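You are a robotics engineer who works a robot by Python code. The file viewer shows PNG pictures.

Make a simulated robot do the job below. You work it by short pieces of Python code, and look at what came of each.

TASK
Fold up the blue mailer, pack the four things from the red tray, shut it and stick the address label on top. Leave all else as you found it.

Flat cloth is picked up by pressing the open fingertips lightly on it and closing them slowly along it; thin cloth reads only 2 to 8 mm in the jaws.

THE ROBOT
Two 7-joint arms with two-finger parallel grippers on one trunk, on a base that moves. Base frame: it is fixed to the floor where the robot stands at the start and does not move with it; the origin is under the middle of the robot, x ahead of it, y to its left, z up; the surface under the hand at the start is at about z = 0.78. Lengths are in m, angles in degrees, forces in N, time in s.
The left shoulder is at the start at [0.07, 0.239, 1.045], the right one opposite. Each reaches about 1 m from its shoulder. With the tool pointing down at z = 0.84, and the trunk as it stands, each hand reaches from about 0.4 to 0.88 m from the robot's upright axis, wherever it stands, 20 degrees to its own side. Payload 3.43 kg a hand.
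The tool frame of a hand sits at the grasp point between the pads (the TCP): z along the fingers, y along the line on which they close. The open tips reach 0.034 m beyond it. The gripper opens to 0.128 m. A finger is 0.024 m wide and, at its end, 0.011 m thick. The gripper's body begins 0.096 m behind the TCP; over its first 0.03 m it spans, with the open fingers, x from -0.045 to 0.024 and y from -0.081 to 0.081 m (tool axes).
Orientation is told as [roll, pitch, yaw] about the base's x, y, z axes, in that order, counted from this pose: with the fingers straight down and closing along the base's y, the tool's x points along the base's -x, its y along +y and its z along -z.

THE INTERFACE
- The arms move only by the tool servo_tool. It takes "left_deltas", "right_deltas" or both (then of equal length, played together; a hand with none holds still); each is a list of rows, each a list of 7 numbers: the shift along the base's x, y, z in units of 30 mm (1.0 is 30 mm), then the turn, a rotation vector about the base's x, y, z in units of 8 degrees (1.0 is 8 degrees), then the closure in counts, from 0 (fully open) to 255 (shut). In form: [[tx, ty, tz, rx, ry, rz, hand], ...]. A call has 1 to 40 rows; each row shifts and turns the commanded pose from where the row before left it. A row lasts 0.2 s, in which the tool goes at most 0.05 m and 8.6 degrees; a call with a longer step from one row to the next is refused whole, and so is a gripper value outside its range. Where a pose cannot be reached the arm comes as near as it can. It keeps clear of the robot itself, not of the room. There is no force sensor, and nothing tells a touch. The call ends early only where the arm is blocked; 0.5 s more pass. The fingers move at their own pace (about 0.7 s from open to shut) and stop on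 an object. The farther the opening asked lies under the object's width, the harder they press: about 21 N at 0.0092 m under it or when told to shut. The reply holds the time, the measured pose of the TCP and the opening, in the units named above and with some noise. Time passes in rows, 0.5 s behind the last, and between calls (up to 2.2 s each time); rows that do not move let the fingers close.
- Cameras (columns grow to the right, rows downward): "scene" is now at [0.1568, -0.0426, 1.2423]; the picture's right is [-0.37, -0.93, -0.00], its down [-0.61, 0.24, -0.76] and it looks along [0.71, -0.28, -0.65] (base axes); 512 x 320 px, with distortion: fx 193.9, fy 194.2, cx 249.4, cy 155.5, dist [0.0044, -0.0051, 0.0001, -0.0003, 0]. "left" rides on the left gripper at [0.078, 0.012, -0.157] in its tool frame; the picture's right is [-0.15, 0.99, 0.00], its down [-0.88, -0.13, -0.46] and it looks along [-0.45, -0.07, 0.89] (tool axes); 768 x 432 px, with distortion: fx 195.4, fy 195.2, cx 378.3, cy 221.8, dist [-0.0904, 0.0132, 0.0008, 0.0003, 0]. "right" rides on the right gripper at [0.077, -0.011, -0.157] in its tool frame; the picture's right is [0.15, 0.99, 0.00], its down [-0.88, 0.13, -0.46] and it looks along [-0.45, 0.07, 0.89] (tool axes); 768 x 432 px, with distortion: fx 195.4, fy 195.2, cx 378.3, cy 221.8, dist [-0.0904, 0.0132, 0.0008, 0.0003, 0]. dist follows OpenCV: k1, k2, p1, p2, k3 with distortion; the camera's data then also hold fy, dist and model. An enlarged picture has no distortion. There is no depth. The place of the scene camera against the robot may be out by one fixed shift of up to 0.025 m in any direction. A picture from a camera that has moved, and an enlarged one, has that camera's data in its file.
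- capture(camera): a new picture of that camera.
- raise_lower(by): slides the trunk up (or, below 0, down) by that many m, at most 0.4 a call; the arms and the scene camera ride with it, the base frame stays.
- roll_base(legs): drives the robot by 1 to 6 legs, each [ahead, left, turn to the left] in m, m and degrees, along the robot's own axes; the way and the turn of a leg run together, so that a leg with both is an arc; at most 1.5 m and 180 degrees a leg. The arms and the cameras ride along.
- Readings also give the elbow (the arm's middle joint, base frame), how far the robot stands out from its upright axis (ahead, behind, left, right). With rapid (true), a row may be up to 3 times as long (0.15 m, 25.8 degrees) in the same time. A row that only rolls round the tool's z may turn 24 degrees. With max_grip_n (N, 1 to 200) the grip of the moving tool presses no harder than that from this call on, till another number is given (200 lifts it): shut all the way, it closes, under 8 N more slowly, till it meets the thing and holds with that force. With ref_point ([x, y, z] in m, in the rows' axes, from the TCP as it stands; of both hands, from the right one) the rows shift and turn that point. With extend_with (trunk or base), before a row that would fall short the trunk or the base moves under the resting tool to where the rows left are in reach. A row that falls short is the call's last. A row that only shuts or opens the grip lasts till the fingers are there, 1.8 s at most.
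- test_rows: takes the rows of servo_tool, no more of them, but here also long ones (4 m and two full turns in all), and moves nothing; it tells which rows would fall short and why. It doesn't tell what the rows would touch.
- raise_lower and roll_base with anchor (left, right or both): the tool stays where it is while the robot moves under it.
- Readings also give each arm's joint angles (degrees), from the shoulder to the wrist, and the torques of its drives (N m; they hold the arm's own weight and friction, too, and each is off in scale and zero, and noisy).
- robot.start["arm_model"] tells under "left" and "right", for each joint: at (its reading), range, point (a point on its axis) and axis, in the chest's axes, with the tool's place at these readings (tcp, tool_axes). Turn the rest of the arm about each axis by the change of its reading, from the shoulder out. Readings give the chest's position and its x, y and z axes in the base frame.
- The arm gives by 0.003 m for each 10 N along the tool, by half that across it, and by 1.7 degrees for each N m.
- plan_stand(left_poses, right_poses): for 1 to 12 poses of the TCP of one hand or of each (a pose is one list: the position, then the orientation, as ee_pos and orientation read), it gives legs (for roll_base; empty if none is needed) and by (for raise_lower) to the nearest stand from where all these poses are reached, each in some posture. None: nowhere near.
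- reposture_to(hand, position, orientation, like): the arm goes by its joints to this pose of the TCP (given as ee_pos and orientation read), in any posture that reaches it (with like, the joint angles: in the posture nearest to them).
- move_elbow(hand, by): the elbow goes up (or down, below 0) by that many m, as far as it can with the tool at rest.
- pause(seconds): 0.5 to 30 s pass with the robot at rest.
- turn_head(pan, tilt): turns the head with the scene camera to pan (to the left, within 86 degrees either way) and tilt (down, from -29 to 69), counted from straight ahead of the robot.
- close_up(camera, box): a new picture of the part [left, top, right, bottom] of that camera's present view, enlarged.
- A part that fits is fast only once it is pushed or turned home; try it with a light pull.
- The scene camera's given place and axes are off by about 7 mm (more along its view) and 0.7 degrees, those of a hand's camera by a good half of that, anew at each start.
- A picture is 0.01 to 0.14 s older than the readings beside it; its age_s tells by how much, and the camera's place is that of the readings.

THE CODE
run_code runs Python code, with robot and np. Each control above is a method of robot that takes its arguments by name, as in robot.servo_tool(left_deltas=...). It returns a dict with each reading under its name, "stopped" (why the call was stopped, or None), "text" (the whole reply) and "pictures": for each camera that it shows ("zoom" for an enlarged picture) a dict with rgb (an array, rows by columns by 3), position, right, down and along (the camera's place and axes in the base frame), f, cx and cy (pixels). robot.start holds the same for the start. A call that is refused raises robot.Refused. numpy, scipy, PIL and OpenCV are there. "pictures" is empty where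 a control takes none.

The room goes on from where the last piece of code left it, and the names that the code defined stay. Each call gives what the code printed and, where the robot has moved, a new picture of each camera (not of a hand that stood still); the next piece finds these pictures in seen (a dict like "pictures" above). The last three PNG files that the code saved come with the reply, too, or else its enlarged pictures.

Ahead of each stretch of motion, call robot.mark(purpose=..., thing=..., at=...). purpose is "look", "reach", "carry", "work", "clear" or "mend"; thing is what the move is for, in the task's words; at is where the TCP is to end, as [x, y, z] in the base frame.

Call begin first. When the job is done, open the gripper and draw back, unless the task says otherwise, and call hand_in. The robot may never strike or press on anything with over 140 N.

Request:
begin()

```text
The code runs in /workdir/runs/start0.
t: 0.0
left_ee_pos: [0.7082, -0.0059, 1.0942]
left_orientation: [0.1, 0.0, 0.1]
left_finger_gap: 0.128
left_joint angles: [112.8, -0.6, -84.9, 42.6, -77.5, 109.6, -133.5]
left_joint torques: [36.71, 2.9, 4.5, -1.62, -0.09, 0.05, 0.2]
left_elbow: [0.4636, 0.2038, 1.2114]
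right_ee_pos: [0.4117, -0.44, 1.0279]
right_orientation: [0.1, 0.0, -0.1]
right_finger_gap: 0.128
right_joint angles: [-0.7, 125.2, 11.8, 119.2, 125.7, -81.5, 30.6]
right_joint torques: [6.31, 13.23, 8.01, -7.08, 0.04, -0.1, 0.05]
right_elbow: [0.1023, -0.5857, 1.2957]
trunk travel left (down, up): [-0.525, 0.415]
robot x, y, heading: [-0.0026, -0.0017, 0.1]
stands out: [0.764, 0.299, 0.299, 0.676]
chest position: [0.0028, -0.0015, 1.0434]
chest axes: [[1.0, 0.0, -0.0036], [0.0, 1.0, 0.0019], [0.0036, -0.0019, 1.0]]
head pan, tilt: [-21.5, 40.5]
at 0 s; pictures: scene, right, left
```

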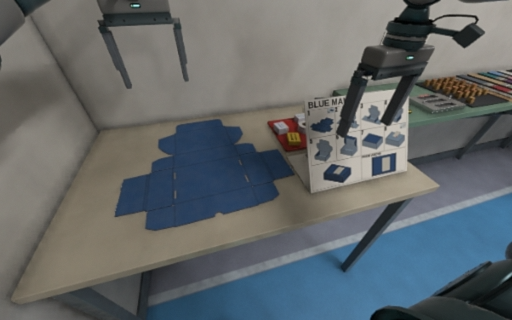

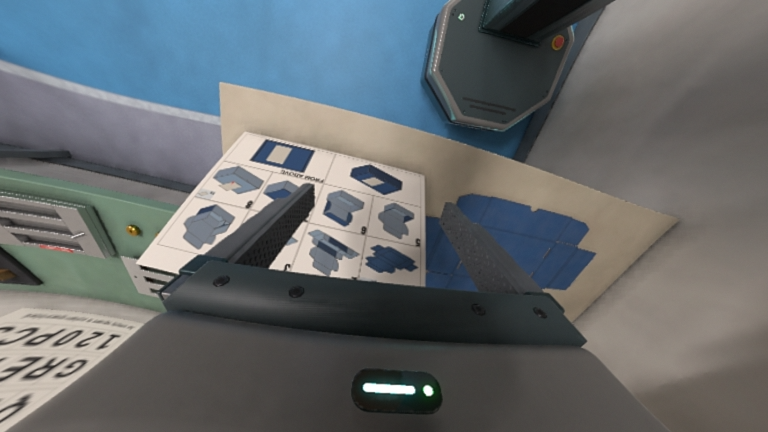

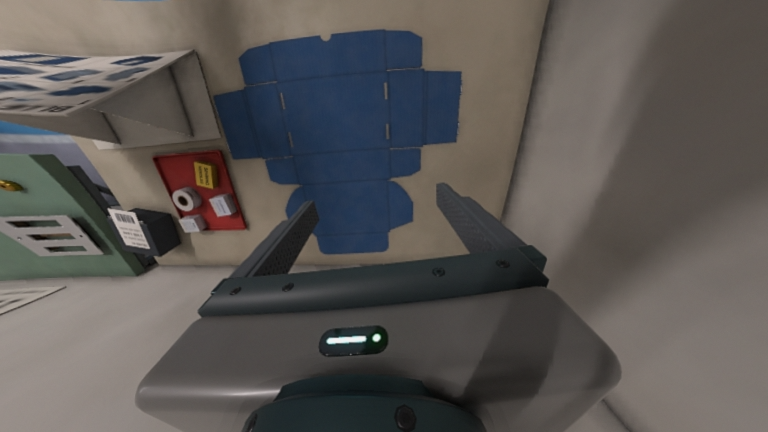

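```python
from PIL import Image
import cv2, json
print(robot.start.keys())
for k,v in robot.start.items():
    if k not in('pictures','text'): print(k, v)
for c,p in robot.start['pictures'].items():
    print(c,{k:(v if k!='rgb' else v.shape) for k,v in p.items()})
r=robot.close_up(camera='scene',box=[295,80,420,200])
Image.fromarray(r['pictures']['zoom']['rgb']).save('a.png')
r=robot.close_up(camera='right',box=[130,120,440,300])
Image.fromarray(r['pictures']['zoom']['rgb']).rotate(180).save('b.png')
r=robot.close_up(camera='left',box=[200,15,480,265])
Image.fromarray(r['pictures']['zoom']['rgb']).save('c.png')
print({k:(v if k!='rgb' else v.shape) for k,v in r['pictures']['zoom'].items()})
```

```text
dict_keys(['stopped', 'text', 't', 'left_ee_pos', 'left_orientation', 'left_finger_gap', 'left_joint angles', 'left_joint torques', 'left_elbow', 'right_ee_pos', 'right_orientation', 'right_finger_gap', 'right_joint angles', 'right_joint torques', 'right_elbow', 'trunk travel left (down, up)', 'robot x, y, heading', 'stands out', 'chest position', 'chest axes', 'head pan, tilt', 'pictures', 'arm_model'])
stopped None
t 0.0
left_ee_pos [0.7082, -0.0059, 1.0942]
left_orientation [0.1, 0.0, 0.1]
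left_finger_gap 0.128
left_joint angles [112.8, -0.6, -84.9, 42.6, -77.5, 109.6, -133.5]
left_joint torques [36.71, 2.9, 4.5, -1.62, -0.09, 0.05, 0.2]
left_elbow [0.4636, 0.2038, 1.2114]
right_ee_pos [0.4117, -0.44, 1.0279]
right_orientation [0.1, 0.0, -0.1]
right_finger_gap 0.128
right_joint angles [-0.7, 125.2, 11.8, 119.2, 125.7, -81.5, 30.6]
right_joint torques [6.31, 13.23, 8.01, -7.08, 0.04, -0.1, 0.05]
right_elbow [0.1023, -0.5857, 1.2957]
trunk travel left (down, up) [-0.525, 0.415]
robot x, y, heading [-0.0026, -0.0017, 0.1]
stands out [0.764, 0.299, 0.299, 0.676]
chest position [0.0028, -0.0015, 1.0434]
chest axes [[1.0, 0.0, -0.0036], [0.0, 1.0, 0.0019], [0.0036, -0.0019, 1.0]]
head pan, tilt [-21.5, 40.5]
arm_model {'left': {'at': [112.77, -0.63, -84.9, 42.63, -77.5, 109.58, -133.54], 'range': [[-66.0, 170.0], [-23.0, 147.0], [-147.0, 147.0], [2.0, 144.0], [-164.0, 164.0], [-115.0, 115.0], [-172.0, 172.0]], 'point': [[0.0662, 0.1652, 0.0003], [0.0662, 0.2414, 0.0001], [0.1846, 0.2401, 0.0503], [0.4592, 0.2045, 0.1699], [0.5503, 0.1547, 0.2134], [0.6984, -0.0014, 0.2914], [0.6987, -0.0016, 0.2364]], 'axis': [[0.0, -1.0, 0.0019], [-0.3903, 0.0017, 0.9207], [-0.9206, 0.0104, -0.3903], [0.3878, -0.0905, -0.9173], [-0.647, 0.682, -0.3409], [0.7248, 0.6889, 0.0026], [-0.0061, 0.0027, 1.0]], 'slides': [False, False, False, False, False, False, False], 'tcp': [0.6998, -0.0021, 0.0554], 'tool_axes': [[-1.0, 0.0, -0.0061], [0.0, 1.0, -0.0027], [0.0061, -0.0027, -1.0]]}, 'right': {'at': [-0.67, 125.24, 11.84, 119.24, 125.75, -81.5, 30.58], 'range': [[-66.0, 170.0], [-23.0, 147.0], [-147.0, 147.0], [2.0, 144.0], [-164.0, 164.0], [-115.0, 115.0], [-172.0, 172.0]], 'point': [[0.0662, -0.1613, 0.0009], [0.0662, -0.2375, 0.001], [0.0668, -0.3423, 0.0754], [0.1002, -0.5831, 0.2541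], [0.2079, -0.5503, 0.2576], [0.4031, -0.4355, 0.2248], [0.4035, -0.4356, 0.1698]], 'axis': [[0.0, -1.0, 0.0019], [-1.0, 0.0, 0.0081], [0.0047, -0.8157, 0.5784], [-0.1986, 0.5662, 0.8], [0.8529, 0.5019, -0.1434], [0.5078, -0.8614, 0.0055], [0.0065, -0.0025, -1.0]], 'slides': [False, False, False, False, False, False, False], 'tcp': [0.4046, -0.4361, -0.0112], 'tool_axes': [[-1.0, 0.001, -0.0065], [0.001, 1.0, -0.0025], [0.0065, -0.0025, -1.0]]}}
scene {'position': array([ 0.1568, -0.0426,  1.2423]), 'right': array([-3.659e-01, -9.307e-01, -4.000e-04]), 'down': array([-0.6069,  0.2389, -0.758 ]), 'along': array([ 0.7056, -0.2771, -0.6522]), 'f': 193.9, 'cx': 249.4, 'cy': 155.5, 'fy': 194.2, 'dist': array([ 0.0044, -0.0051,  0.0001, -0.0003,  0.    ]), 'model': 'radial', 'age_s': 0.021, 'rgb': (320, 512, 3)}
right {'position': array([ 0.3328, -0.4518,  1.1842]), 'right': array([-0.1448,  0.9895,  0.0018]), 'down': array([0.8818, 0.1283, 0.454 ]), 'along': array([ 0.449 ,  0.0674, -0.891 ]), 'f': 195.4, 'cx': 378.3, 'cy': 221.8, 'fy': 195.2, 'dist': array([-0.0904,  0.0132,  0.0008,  0.0003,  0.    ]), 'model': 'radial', 'age_s': 0.027, 'rgb': (432, 768, 3)}
left {'position': array([0.6302, 0.0052, 1.2531]), 'right': array([0.1467, 0.9892, 0.0012]), 'down': array([ 0.8807, -0.1312,  0.455 ]), 'along': array([ 0.4502, -0.0657, -0.8905]), 'f': 195.4, 'cx': 378.3, 'cy': 221.8, 'fy': 195.2, 'dist': array([-0.0904,  0.0132,  0.0008,  0.0003,  0.    ]), 'model': 'radial', 'age_s': 0.033, 'rgb': (432, 768, 3)}
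{'position': array([0.6302, 0.0052, 1.2531]), 'right': array([0.1467, 0.9892, 0.0012]), 'down': array([ 0.8807, -0.1312,  0.455 ]), 'along': array([ 0.4502, -0.0657, -0.8905]), 'f': 292.2, 'cx': 454.5, 'cy': 365.2, 'age_s': 0.033, 'rgb': (435, 768, 3)}
at 0 s; pictures: a.png, b.png, c.png
```

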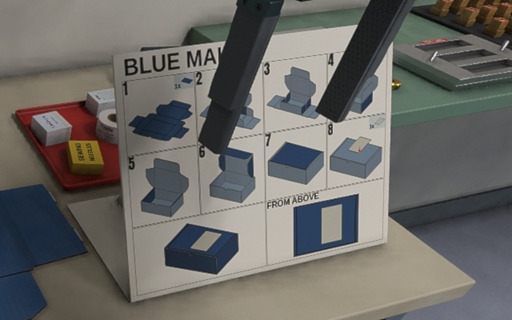

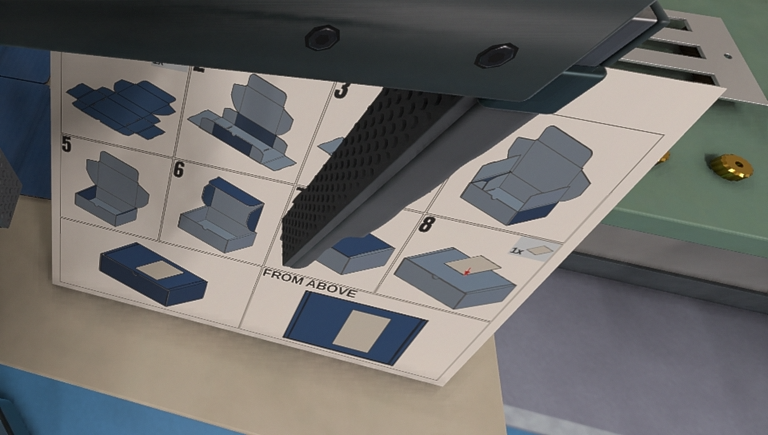

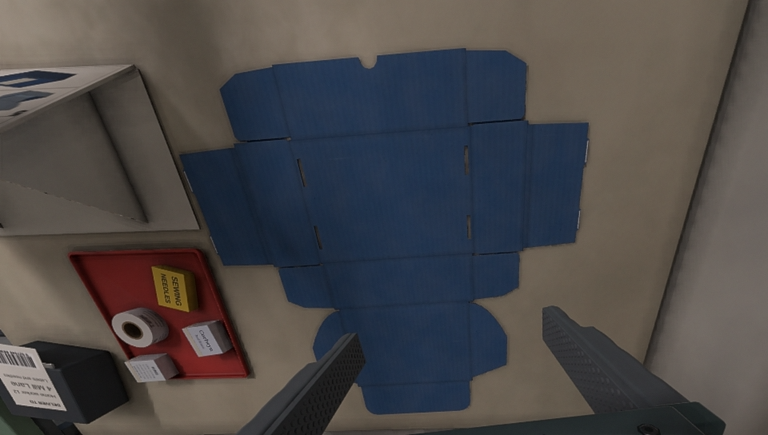

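```python
def zoom(cam,box,name,rot=False,scale=1):
    r=robot.close_up(camera=cam,box=box)
    p=r['pictures']['zoom']
    im=Image.fromarray(p['rgb'])
    if rot: im=im.rotate(180)
    if scale!=1: im=im.resize((int(im.width*scale),int(im.height*scale)),Image.LANCZOS)
    im.save(name); return p
zoom('right',[300,220,428,292],'a.png',True,1.5)
zoom('right',[300,150,428,240],'b.png',True,1.5)
zoom('right',[170,165,298,255],'c.png',True,1.5)
```

```text
at 0 s; pictures: a.png, b.png, c.png
```

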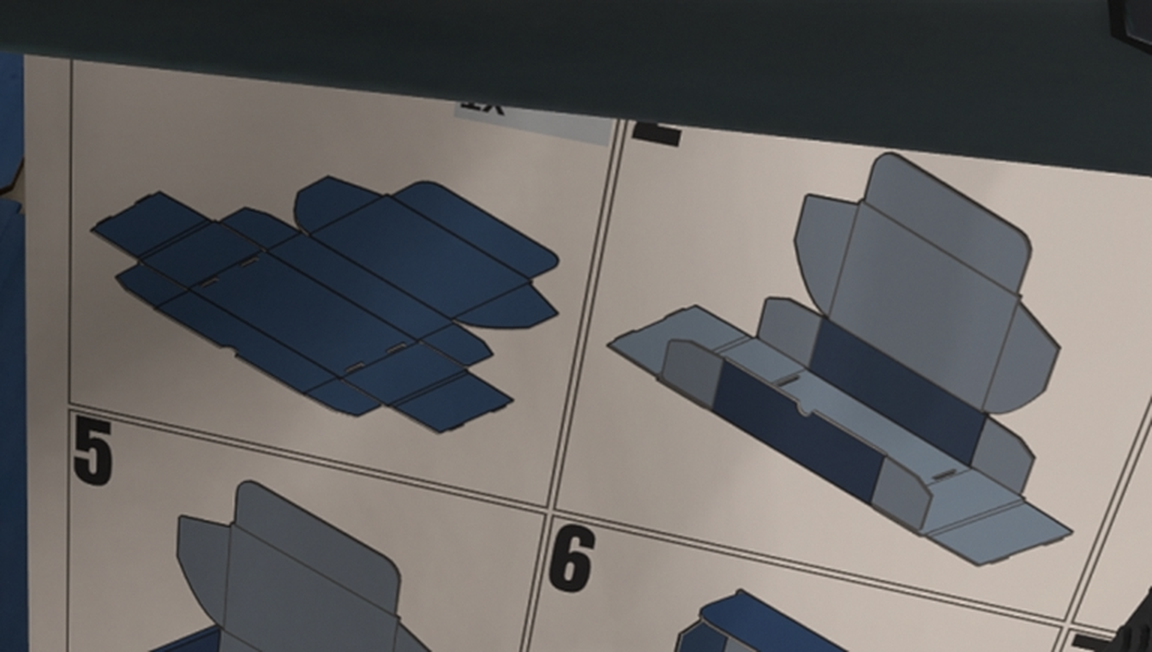

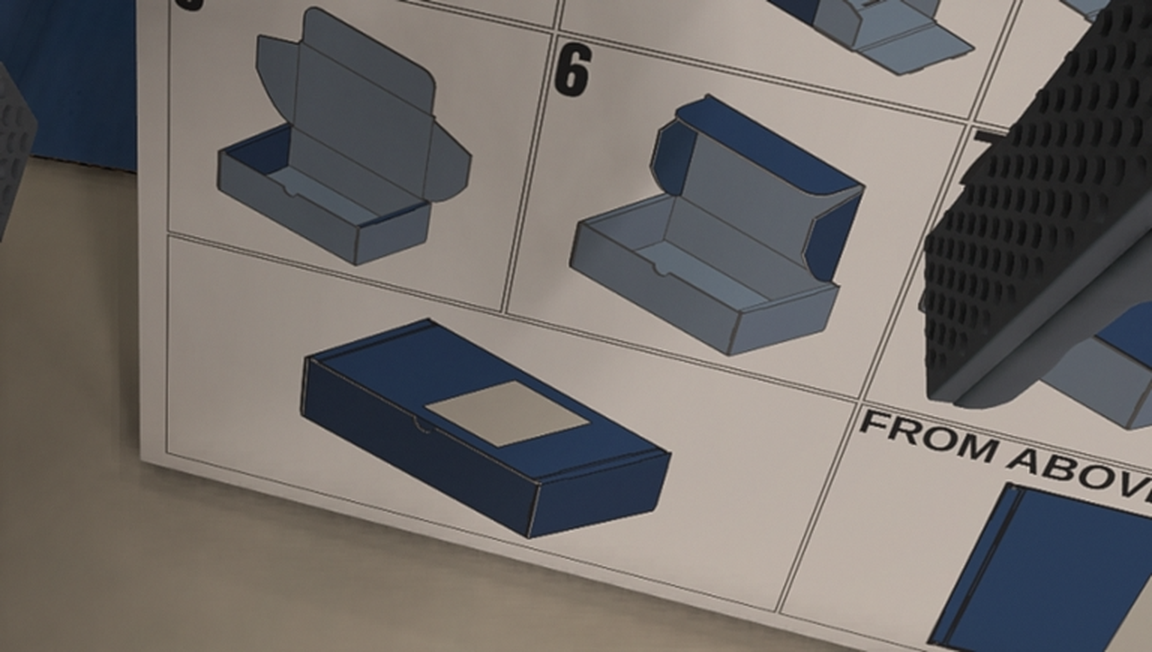

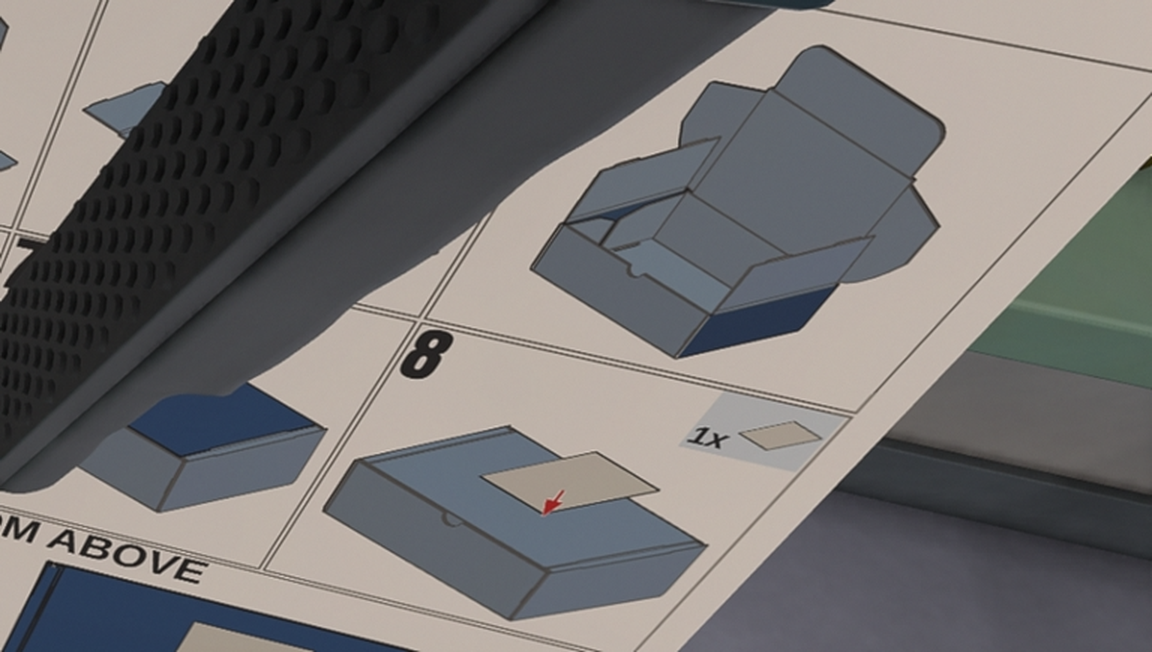

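```python
zoom('scene',[305,98,365,138],'a.png',False,2)
zoom('scene',[355,98,415,138],'b.png',False,2)
zoom('scene',[305,130,415,195],'c.png',False,2)
```

```text
at 0 s; pictures: a.png, b.png, c.png
```

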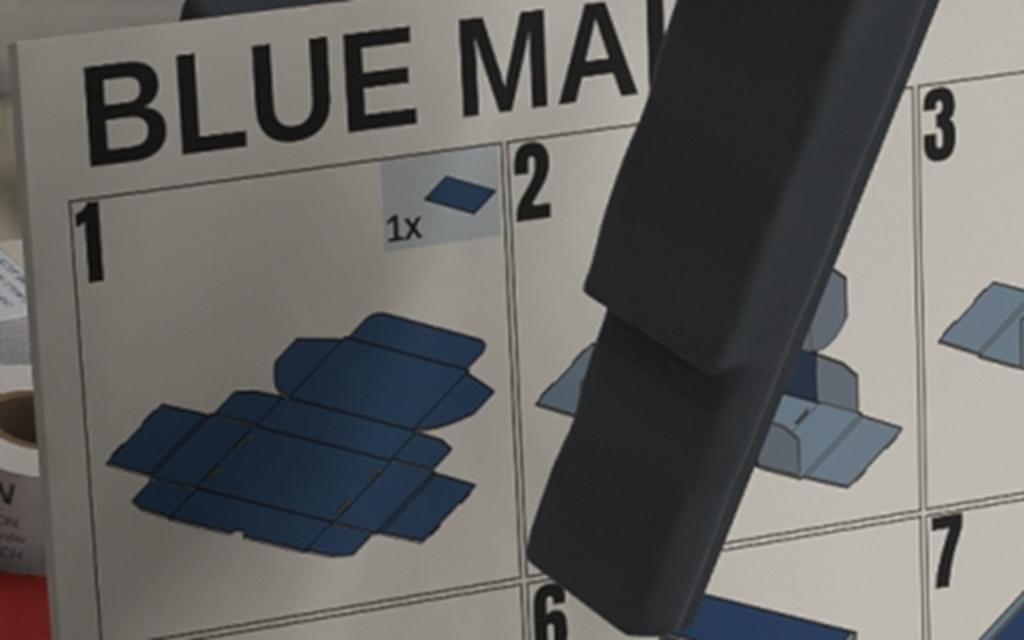

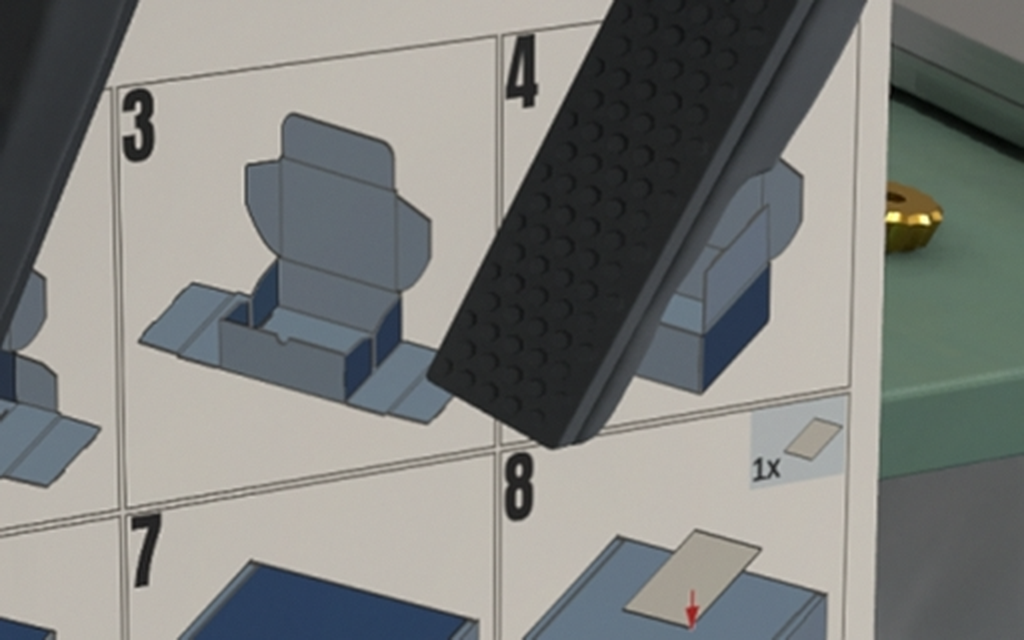

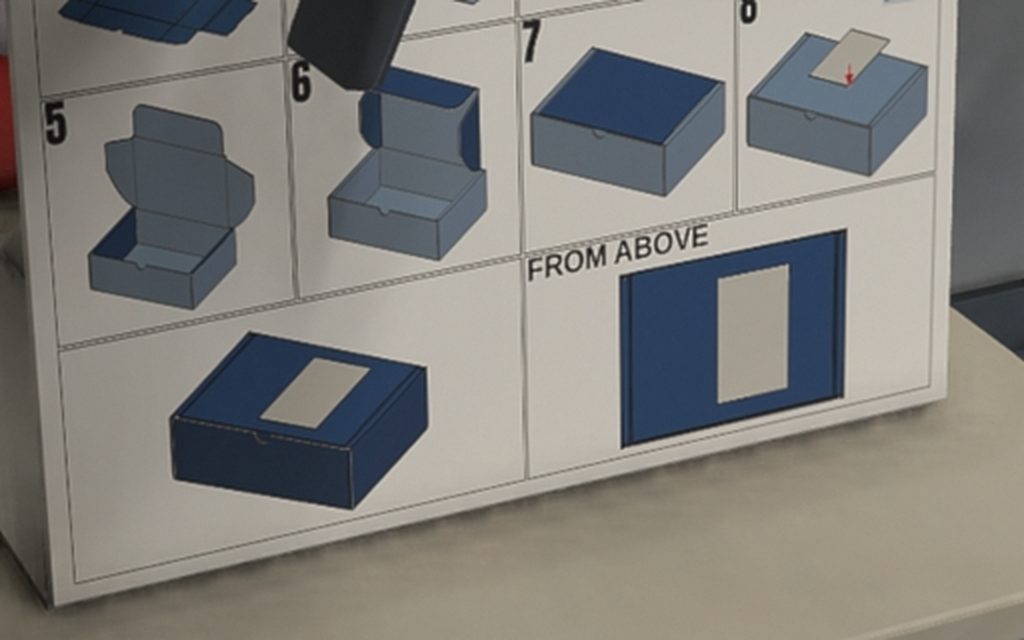

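```python
def proj(p,P):
    P=np.atleast_2d(np.asarray(P,float)); d=P-p['position']
    x=d@p['right']; y=d@p['down']; z=d@p['along']
    x=x/z; y=y/z
    if 'dist' in p and p['dist'] is not None:
        k1,k2,p1,p2,k3=p['dist']; r2=x*x+y*y
        f=1+k1*r2+k2*r2**2+k3*r2**3
        x,y=x*f+2*p1*x*y+p2*(r2+2*x*x), y*f+p1*(r2+2*y*y)+2*p2*x*y
    return np.stack([p['f']*x+p['cx'],p.get('fy',p['f'])*y+p['cy']],-1)
def ray(p,u,v):
    if 'dist' in p and p['dist'] is not None:
        K=np.array([[p['f'],0,p['cx']],[0,p.get('fy',p['f']),p['cy']],[0,0,1]])
        xy=cv2.undistortPointsIter(np.array([[[u,v]]],float),K,np.array(p['dist'],float),None,None,(3,100,1e-9))[0,0]
    else: xy=[(u-p['cx'])/p['f'],(v-p['cy'])/p['f']]
    d=xy[0]*p['right']+xy[1]*p['down']+p['along']
    return d/np.linalg.norm(d)
def onz(p,u,v,z):
    d=ray(p,u,v); return p['position']+d*(z-p['position'][2])/d[2]
def tri(obs):
    A=np.zeros((3,3));b=np.zeros(3)
    for p,u,v in obs:
        d=ray(p,u,v);M=np.eye(3)-np.outer(d,d);A+=M;b+=M@p['position']
    X=np.linalg.solve(A,b)
    return X,[float(np.linalg.norm(np.cross(X-p['position'],ray(p,u,v)))) for p,u,v in obs]
from PIL import ImageDraw
def ortho(p,x0,x1,y0,y1,z,res,name=None,grid=0.05,gain=1.0):
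    xs=np.arange(x1,x0,-res); ys=np.arange(y1,y0,-res)
    X,Y=np.meshgrid(xs,ys,indexing='ij')
    uv=proj(p,np.stack([X.ravel(),Y.ravel(),np.full(X.size,z)],-1)).reshape(X.shape+(2,)).astype(np.float32)
    im=cv2.remap(p['rgb'],uv[...,0],uv[...,1],cv2.INTER_CUBIC)
    im=np.clip(im.astype(float)*gain,0,255).astype(np.uint8)
    I=Image.fromarray(im);D=ImageDraw.Draw(I)
    if grid:
        for x in np.arange(np.ceil(x0/grid)*grid,x1,grid):
            r=(x1-x)/res; D.line([(0,r),(12,r)],fill=(255,255,0)); D.text((14,r-5),'%.2f'%x,fill=(255,255,0))
            for y in np.arange(np.ceil(y0/grid)*grid,y1,grid):
                c=(y1-y)/res; D.line([(c-2,r),(c+2,r)],fill=(255,255,0));D.line([(c,r-2),(c,r+2)],fill=(255,255,0))
        for y in np.arange(np.ceil(y0/grid)*grid,y1,grid):
            c=(y1-y)/res; D.text((c-10,2),'%.2f'%y,fill=(255,255,0))
    if name: I.save(name)
    return im
pL0=zoom('left',[200,15,480,265],'c.png')
pS0=zoom('scene',[100,110,310,240],'b.png',scale=2)
ortho(pL0,0.4,1.15,-0.45,0.35,0.78,0.00075,'a.png',gain=1.6)
ortho(pS0,0.4,1.15,-0.45,0.35,0.78,0.00075,'c.png',gain=1.3)
```

```text
at 0 s; pictures: b.png, a.png, c.png
```

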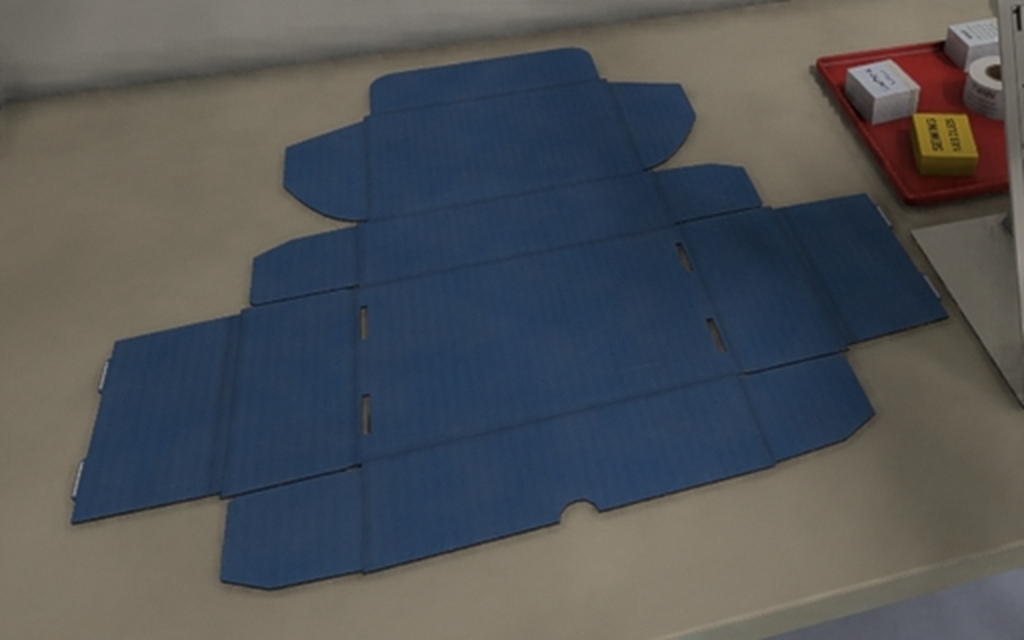

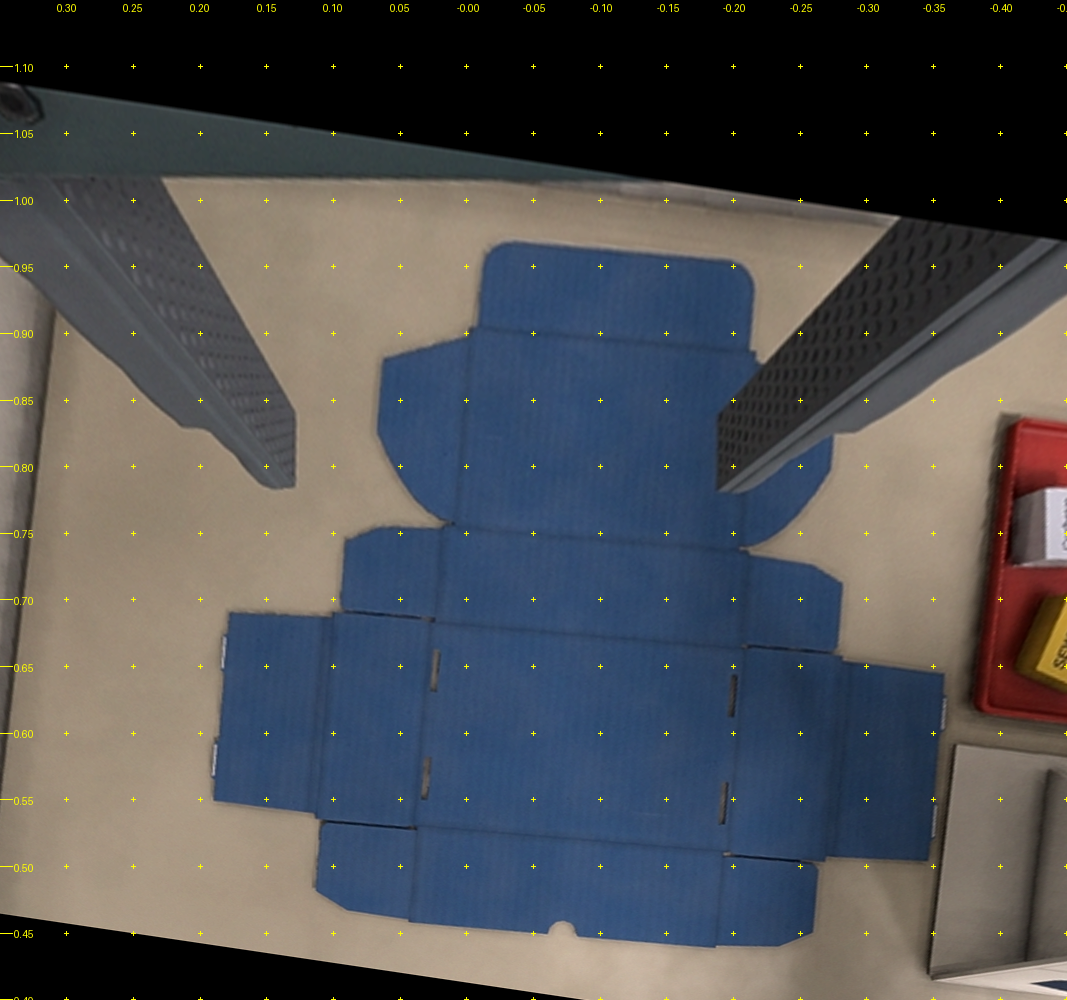

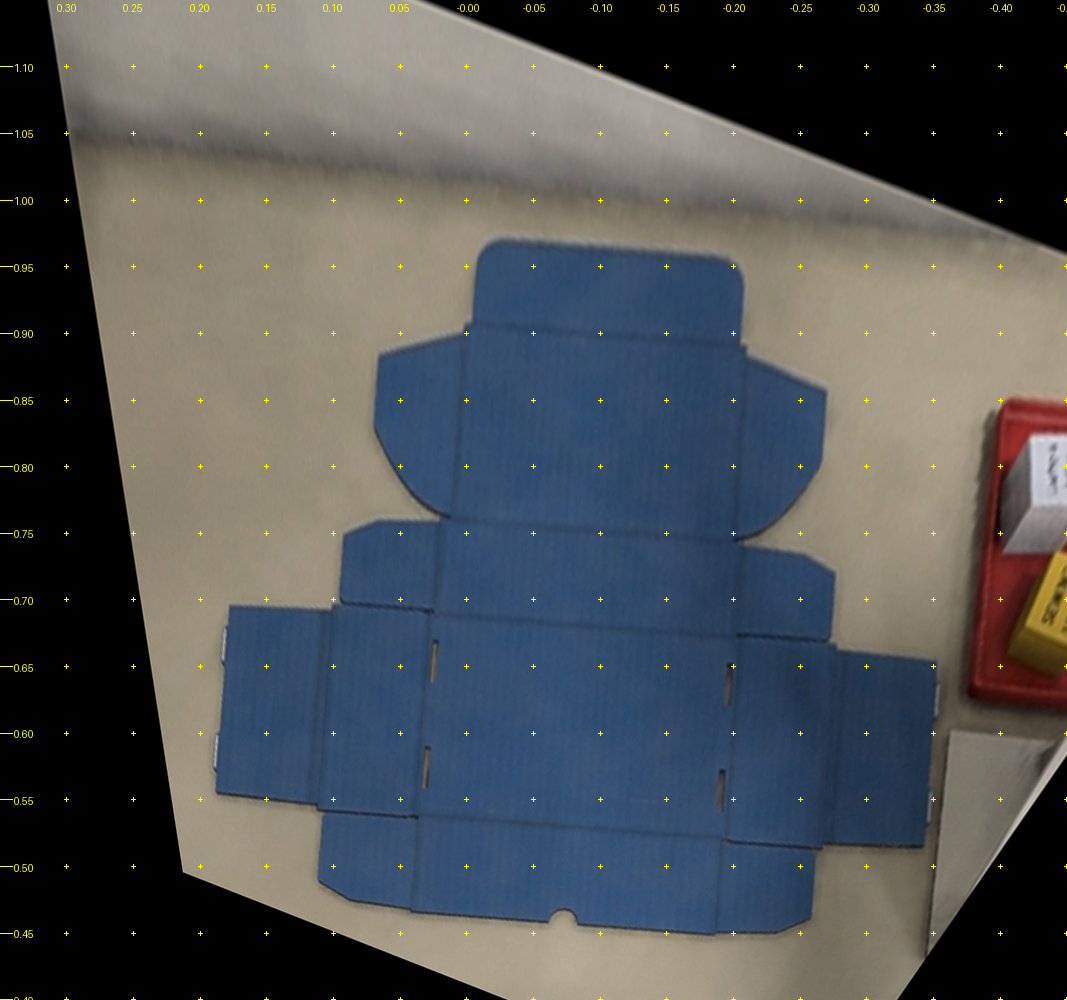

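```python
pLf=robot.start['pictures']['left']; pSf=robot.start['pictures']['scene']; pRf=robot.start['pictures']['right']
pLw=zoom('left',[80,0,560,280],'c.png')
ortho(pLw,0.25,1.1,-0.95,0.45,0.78,0.0011,'a.png',gain=1.6,grid=0.1)
zoom('scene',[108,165,188,235],'b.png',scale=2)
zoom('left',[100,140,260,260],'c.png',rot=True,scale=1.6)
```

```text
at 0 s; pictures: a.png, b.png, c.png
```

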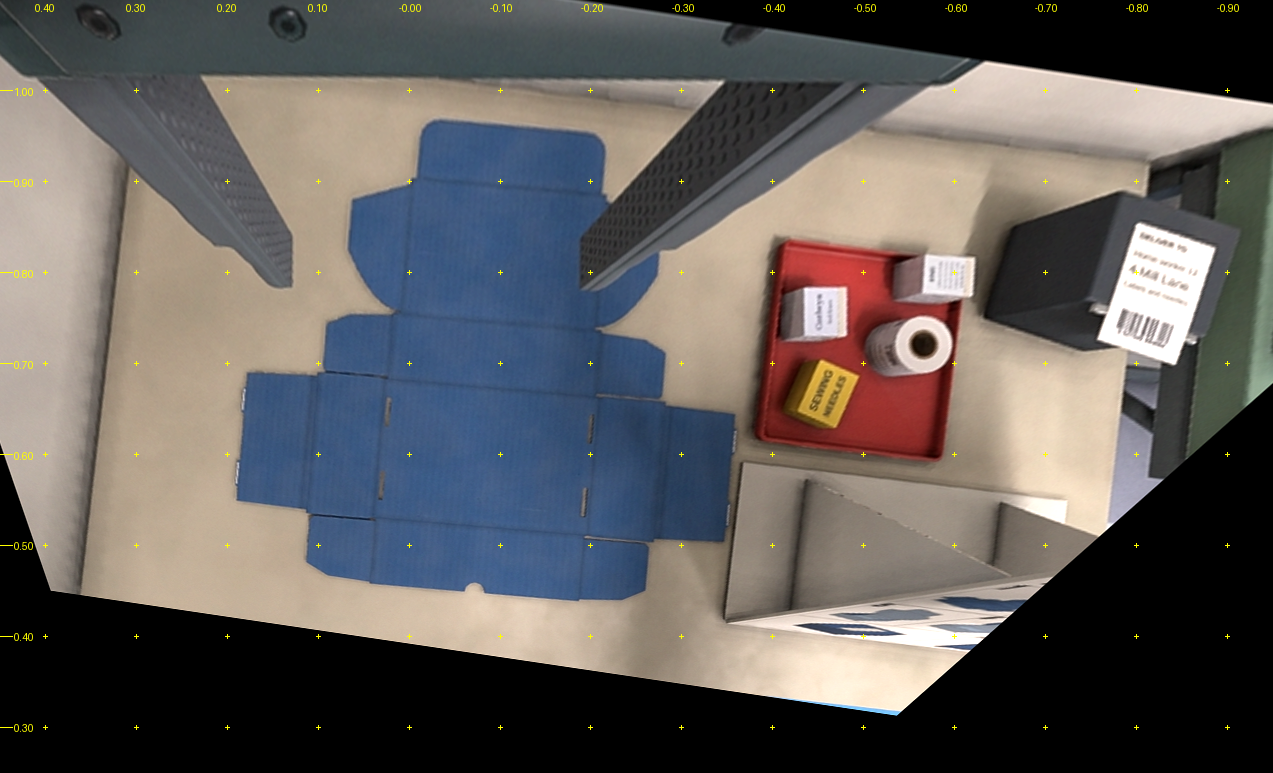

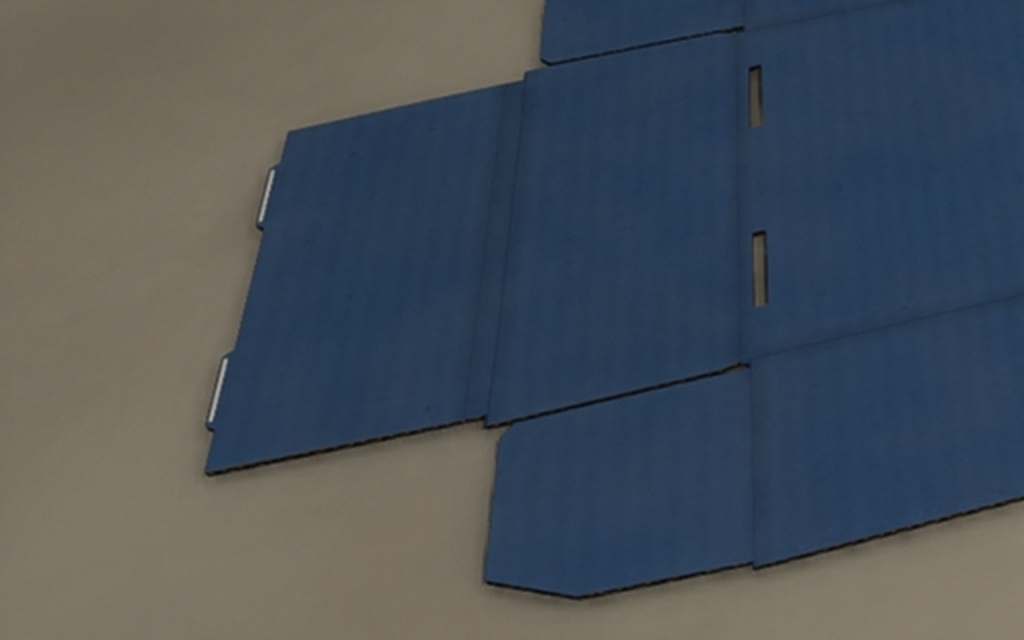

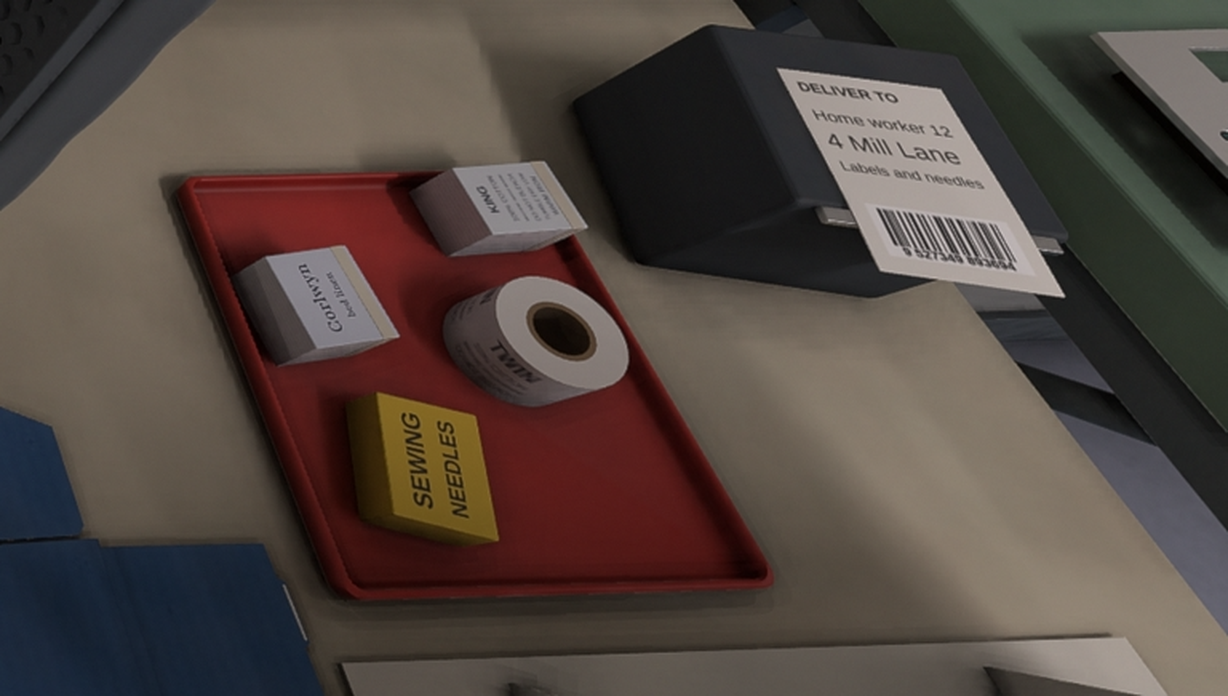

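```python
zA=zoom('scene',[140,190,225,243],'a.png',scale=2.4)
zB=zoom('scene',[215,160,300,213],'b.png',scale=2.4)
zC=zoom('right',[430,180,560,253],'c.png',rot=True,scale=1.6)
```

```text
at 0 s; pictures: a.png, b.png, c.png
```

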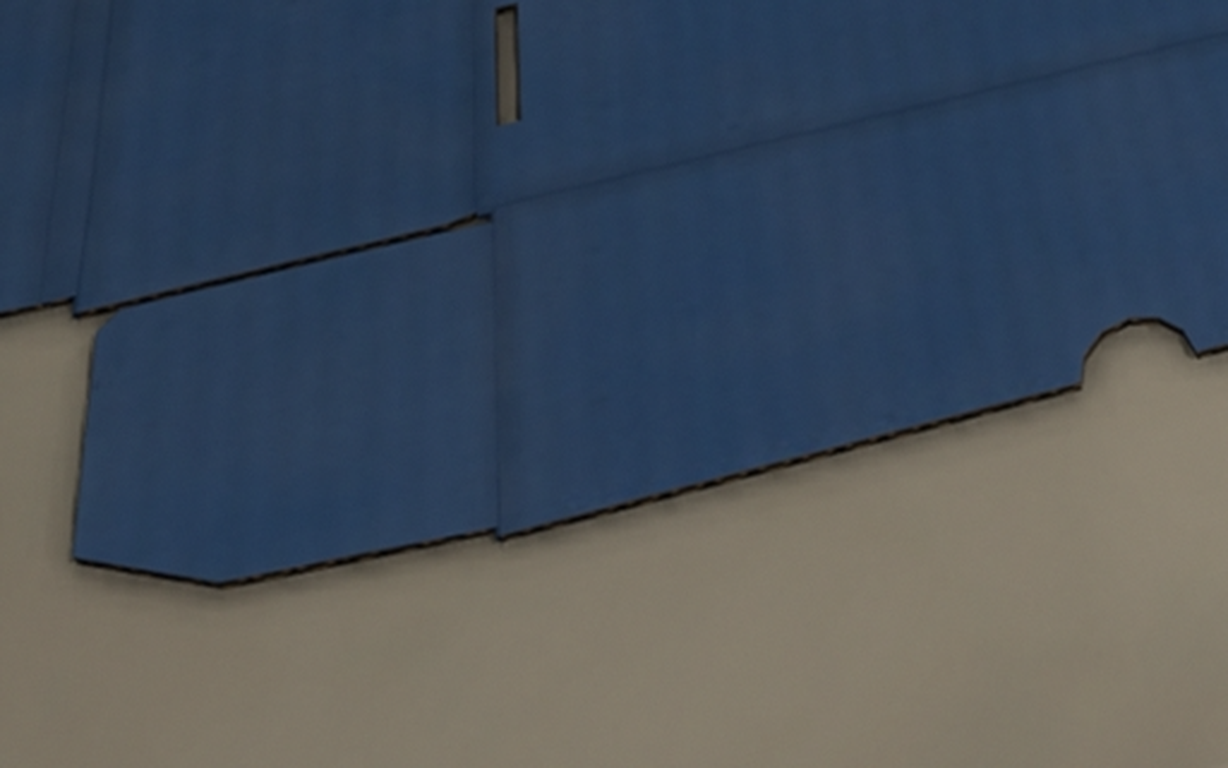

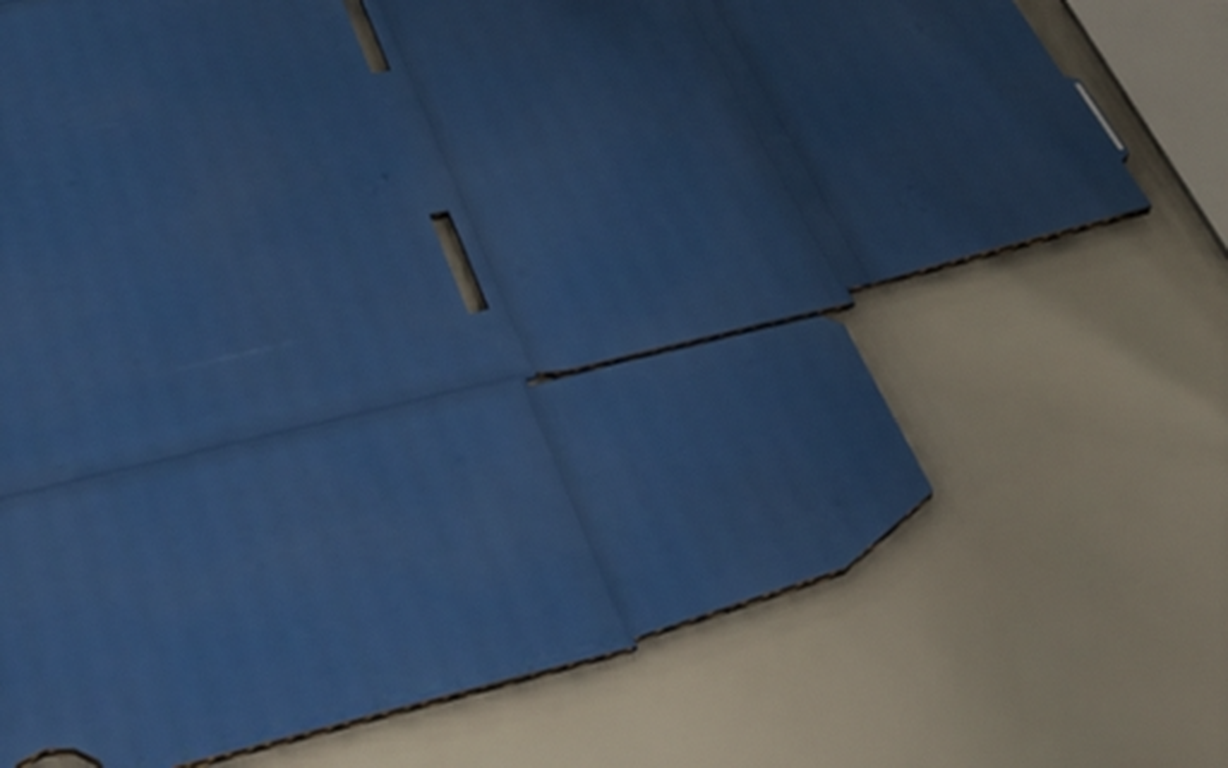

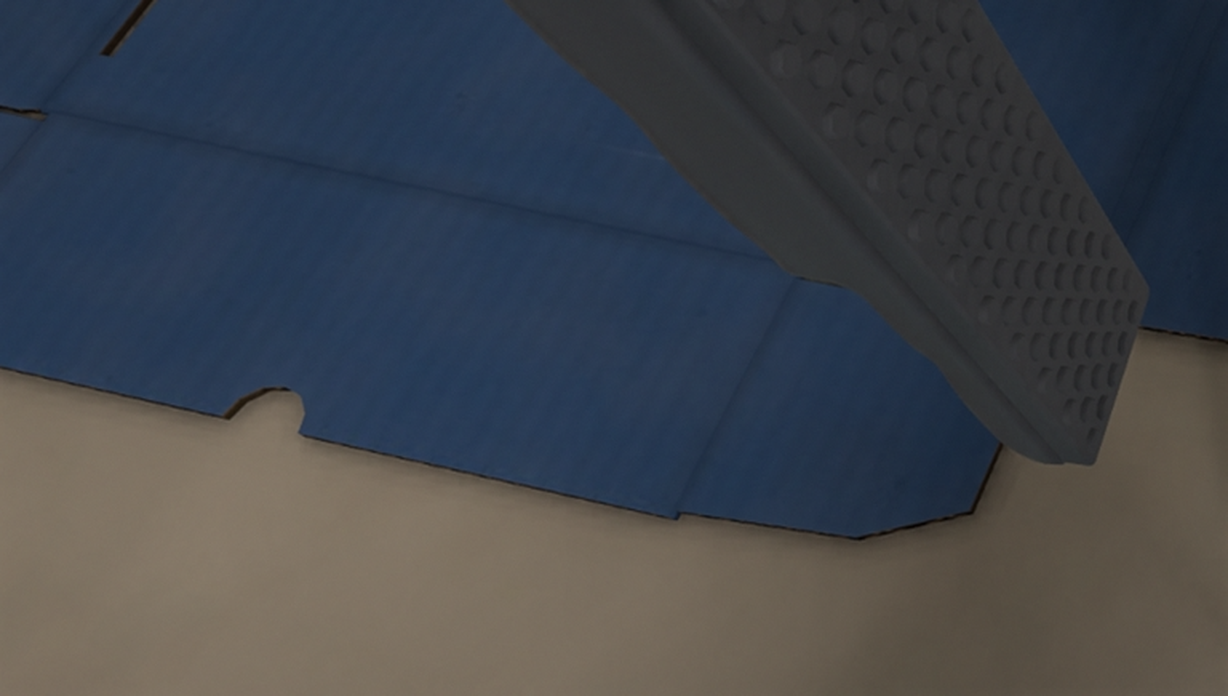

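```python
zD=zoom('scene',[155,112,245,168],'a.png',scale=2.4)
zE=zoom('left',[360,20,488,92],'b.png',scale=1.6)
zF=zoom('left',[205,35,333,107],'c.png',scale=1.6)
```

```text
at 0 s; pictures: a.png, b.png, c.png
```

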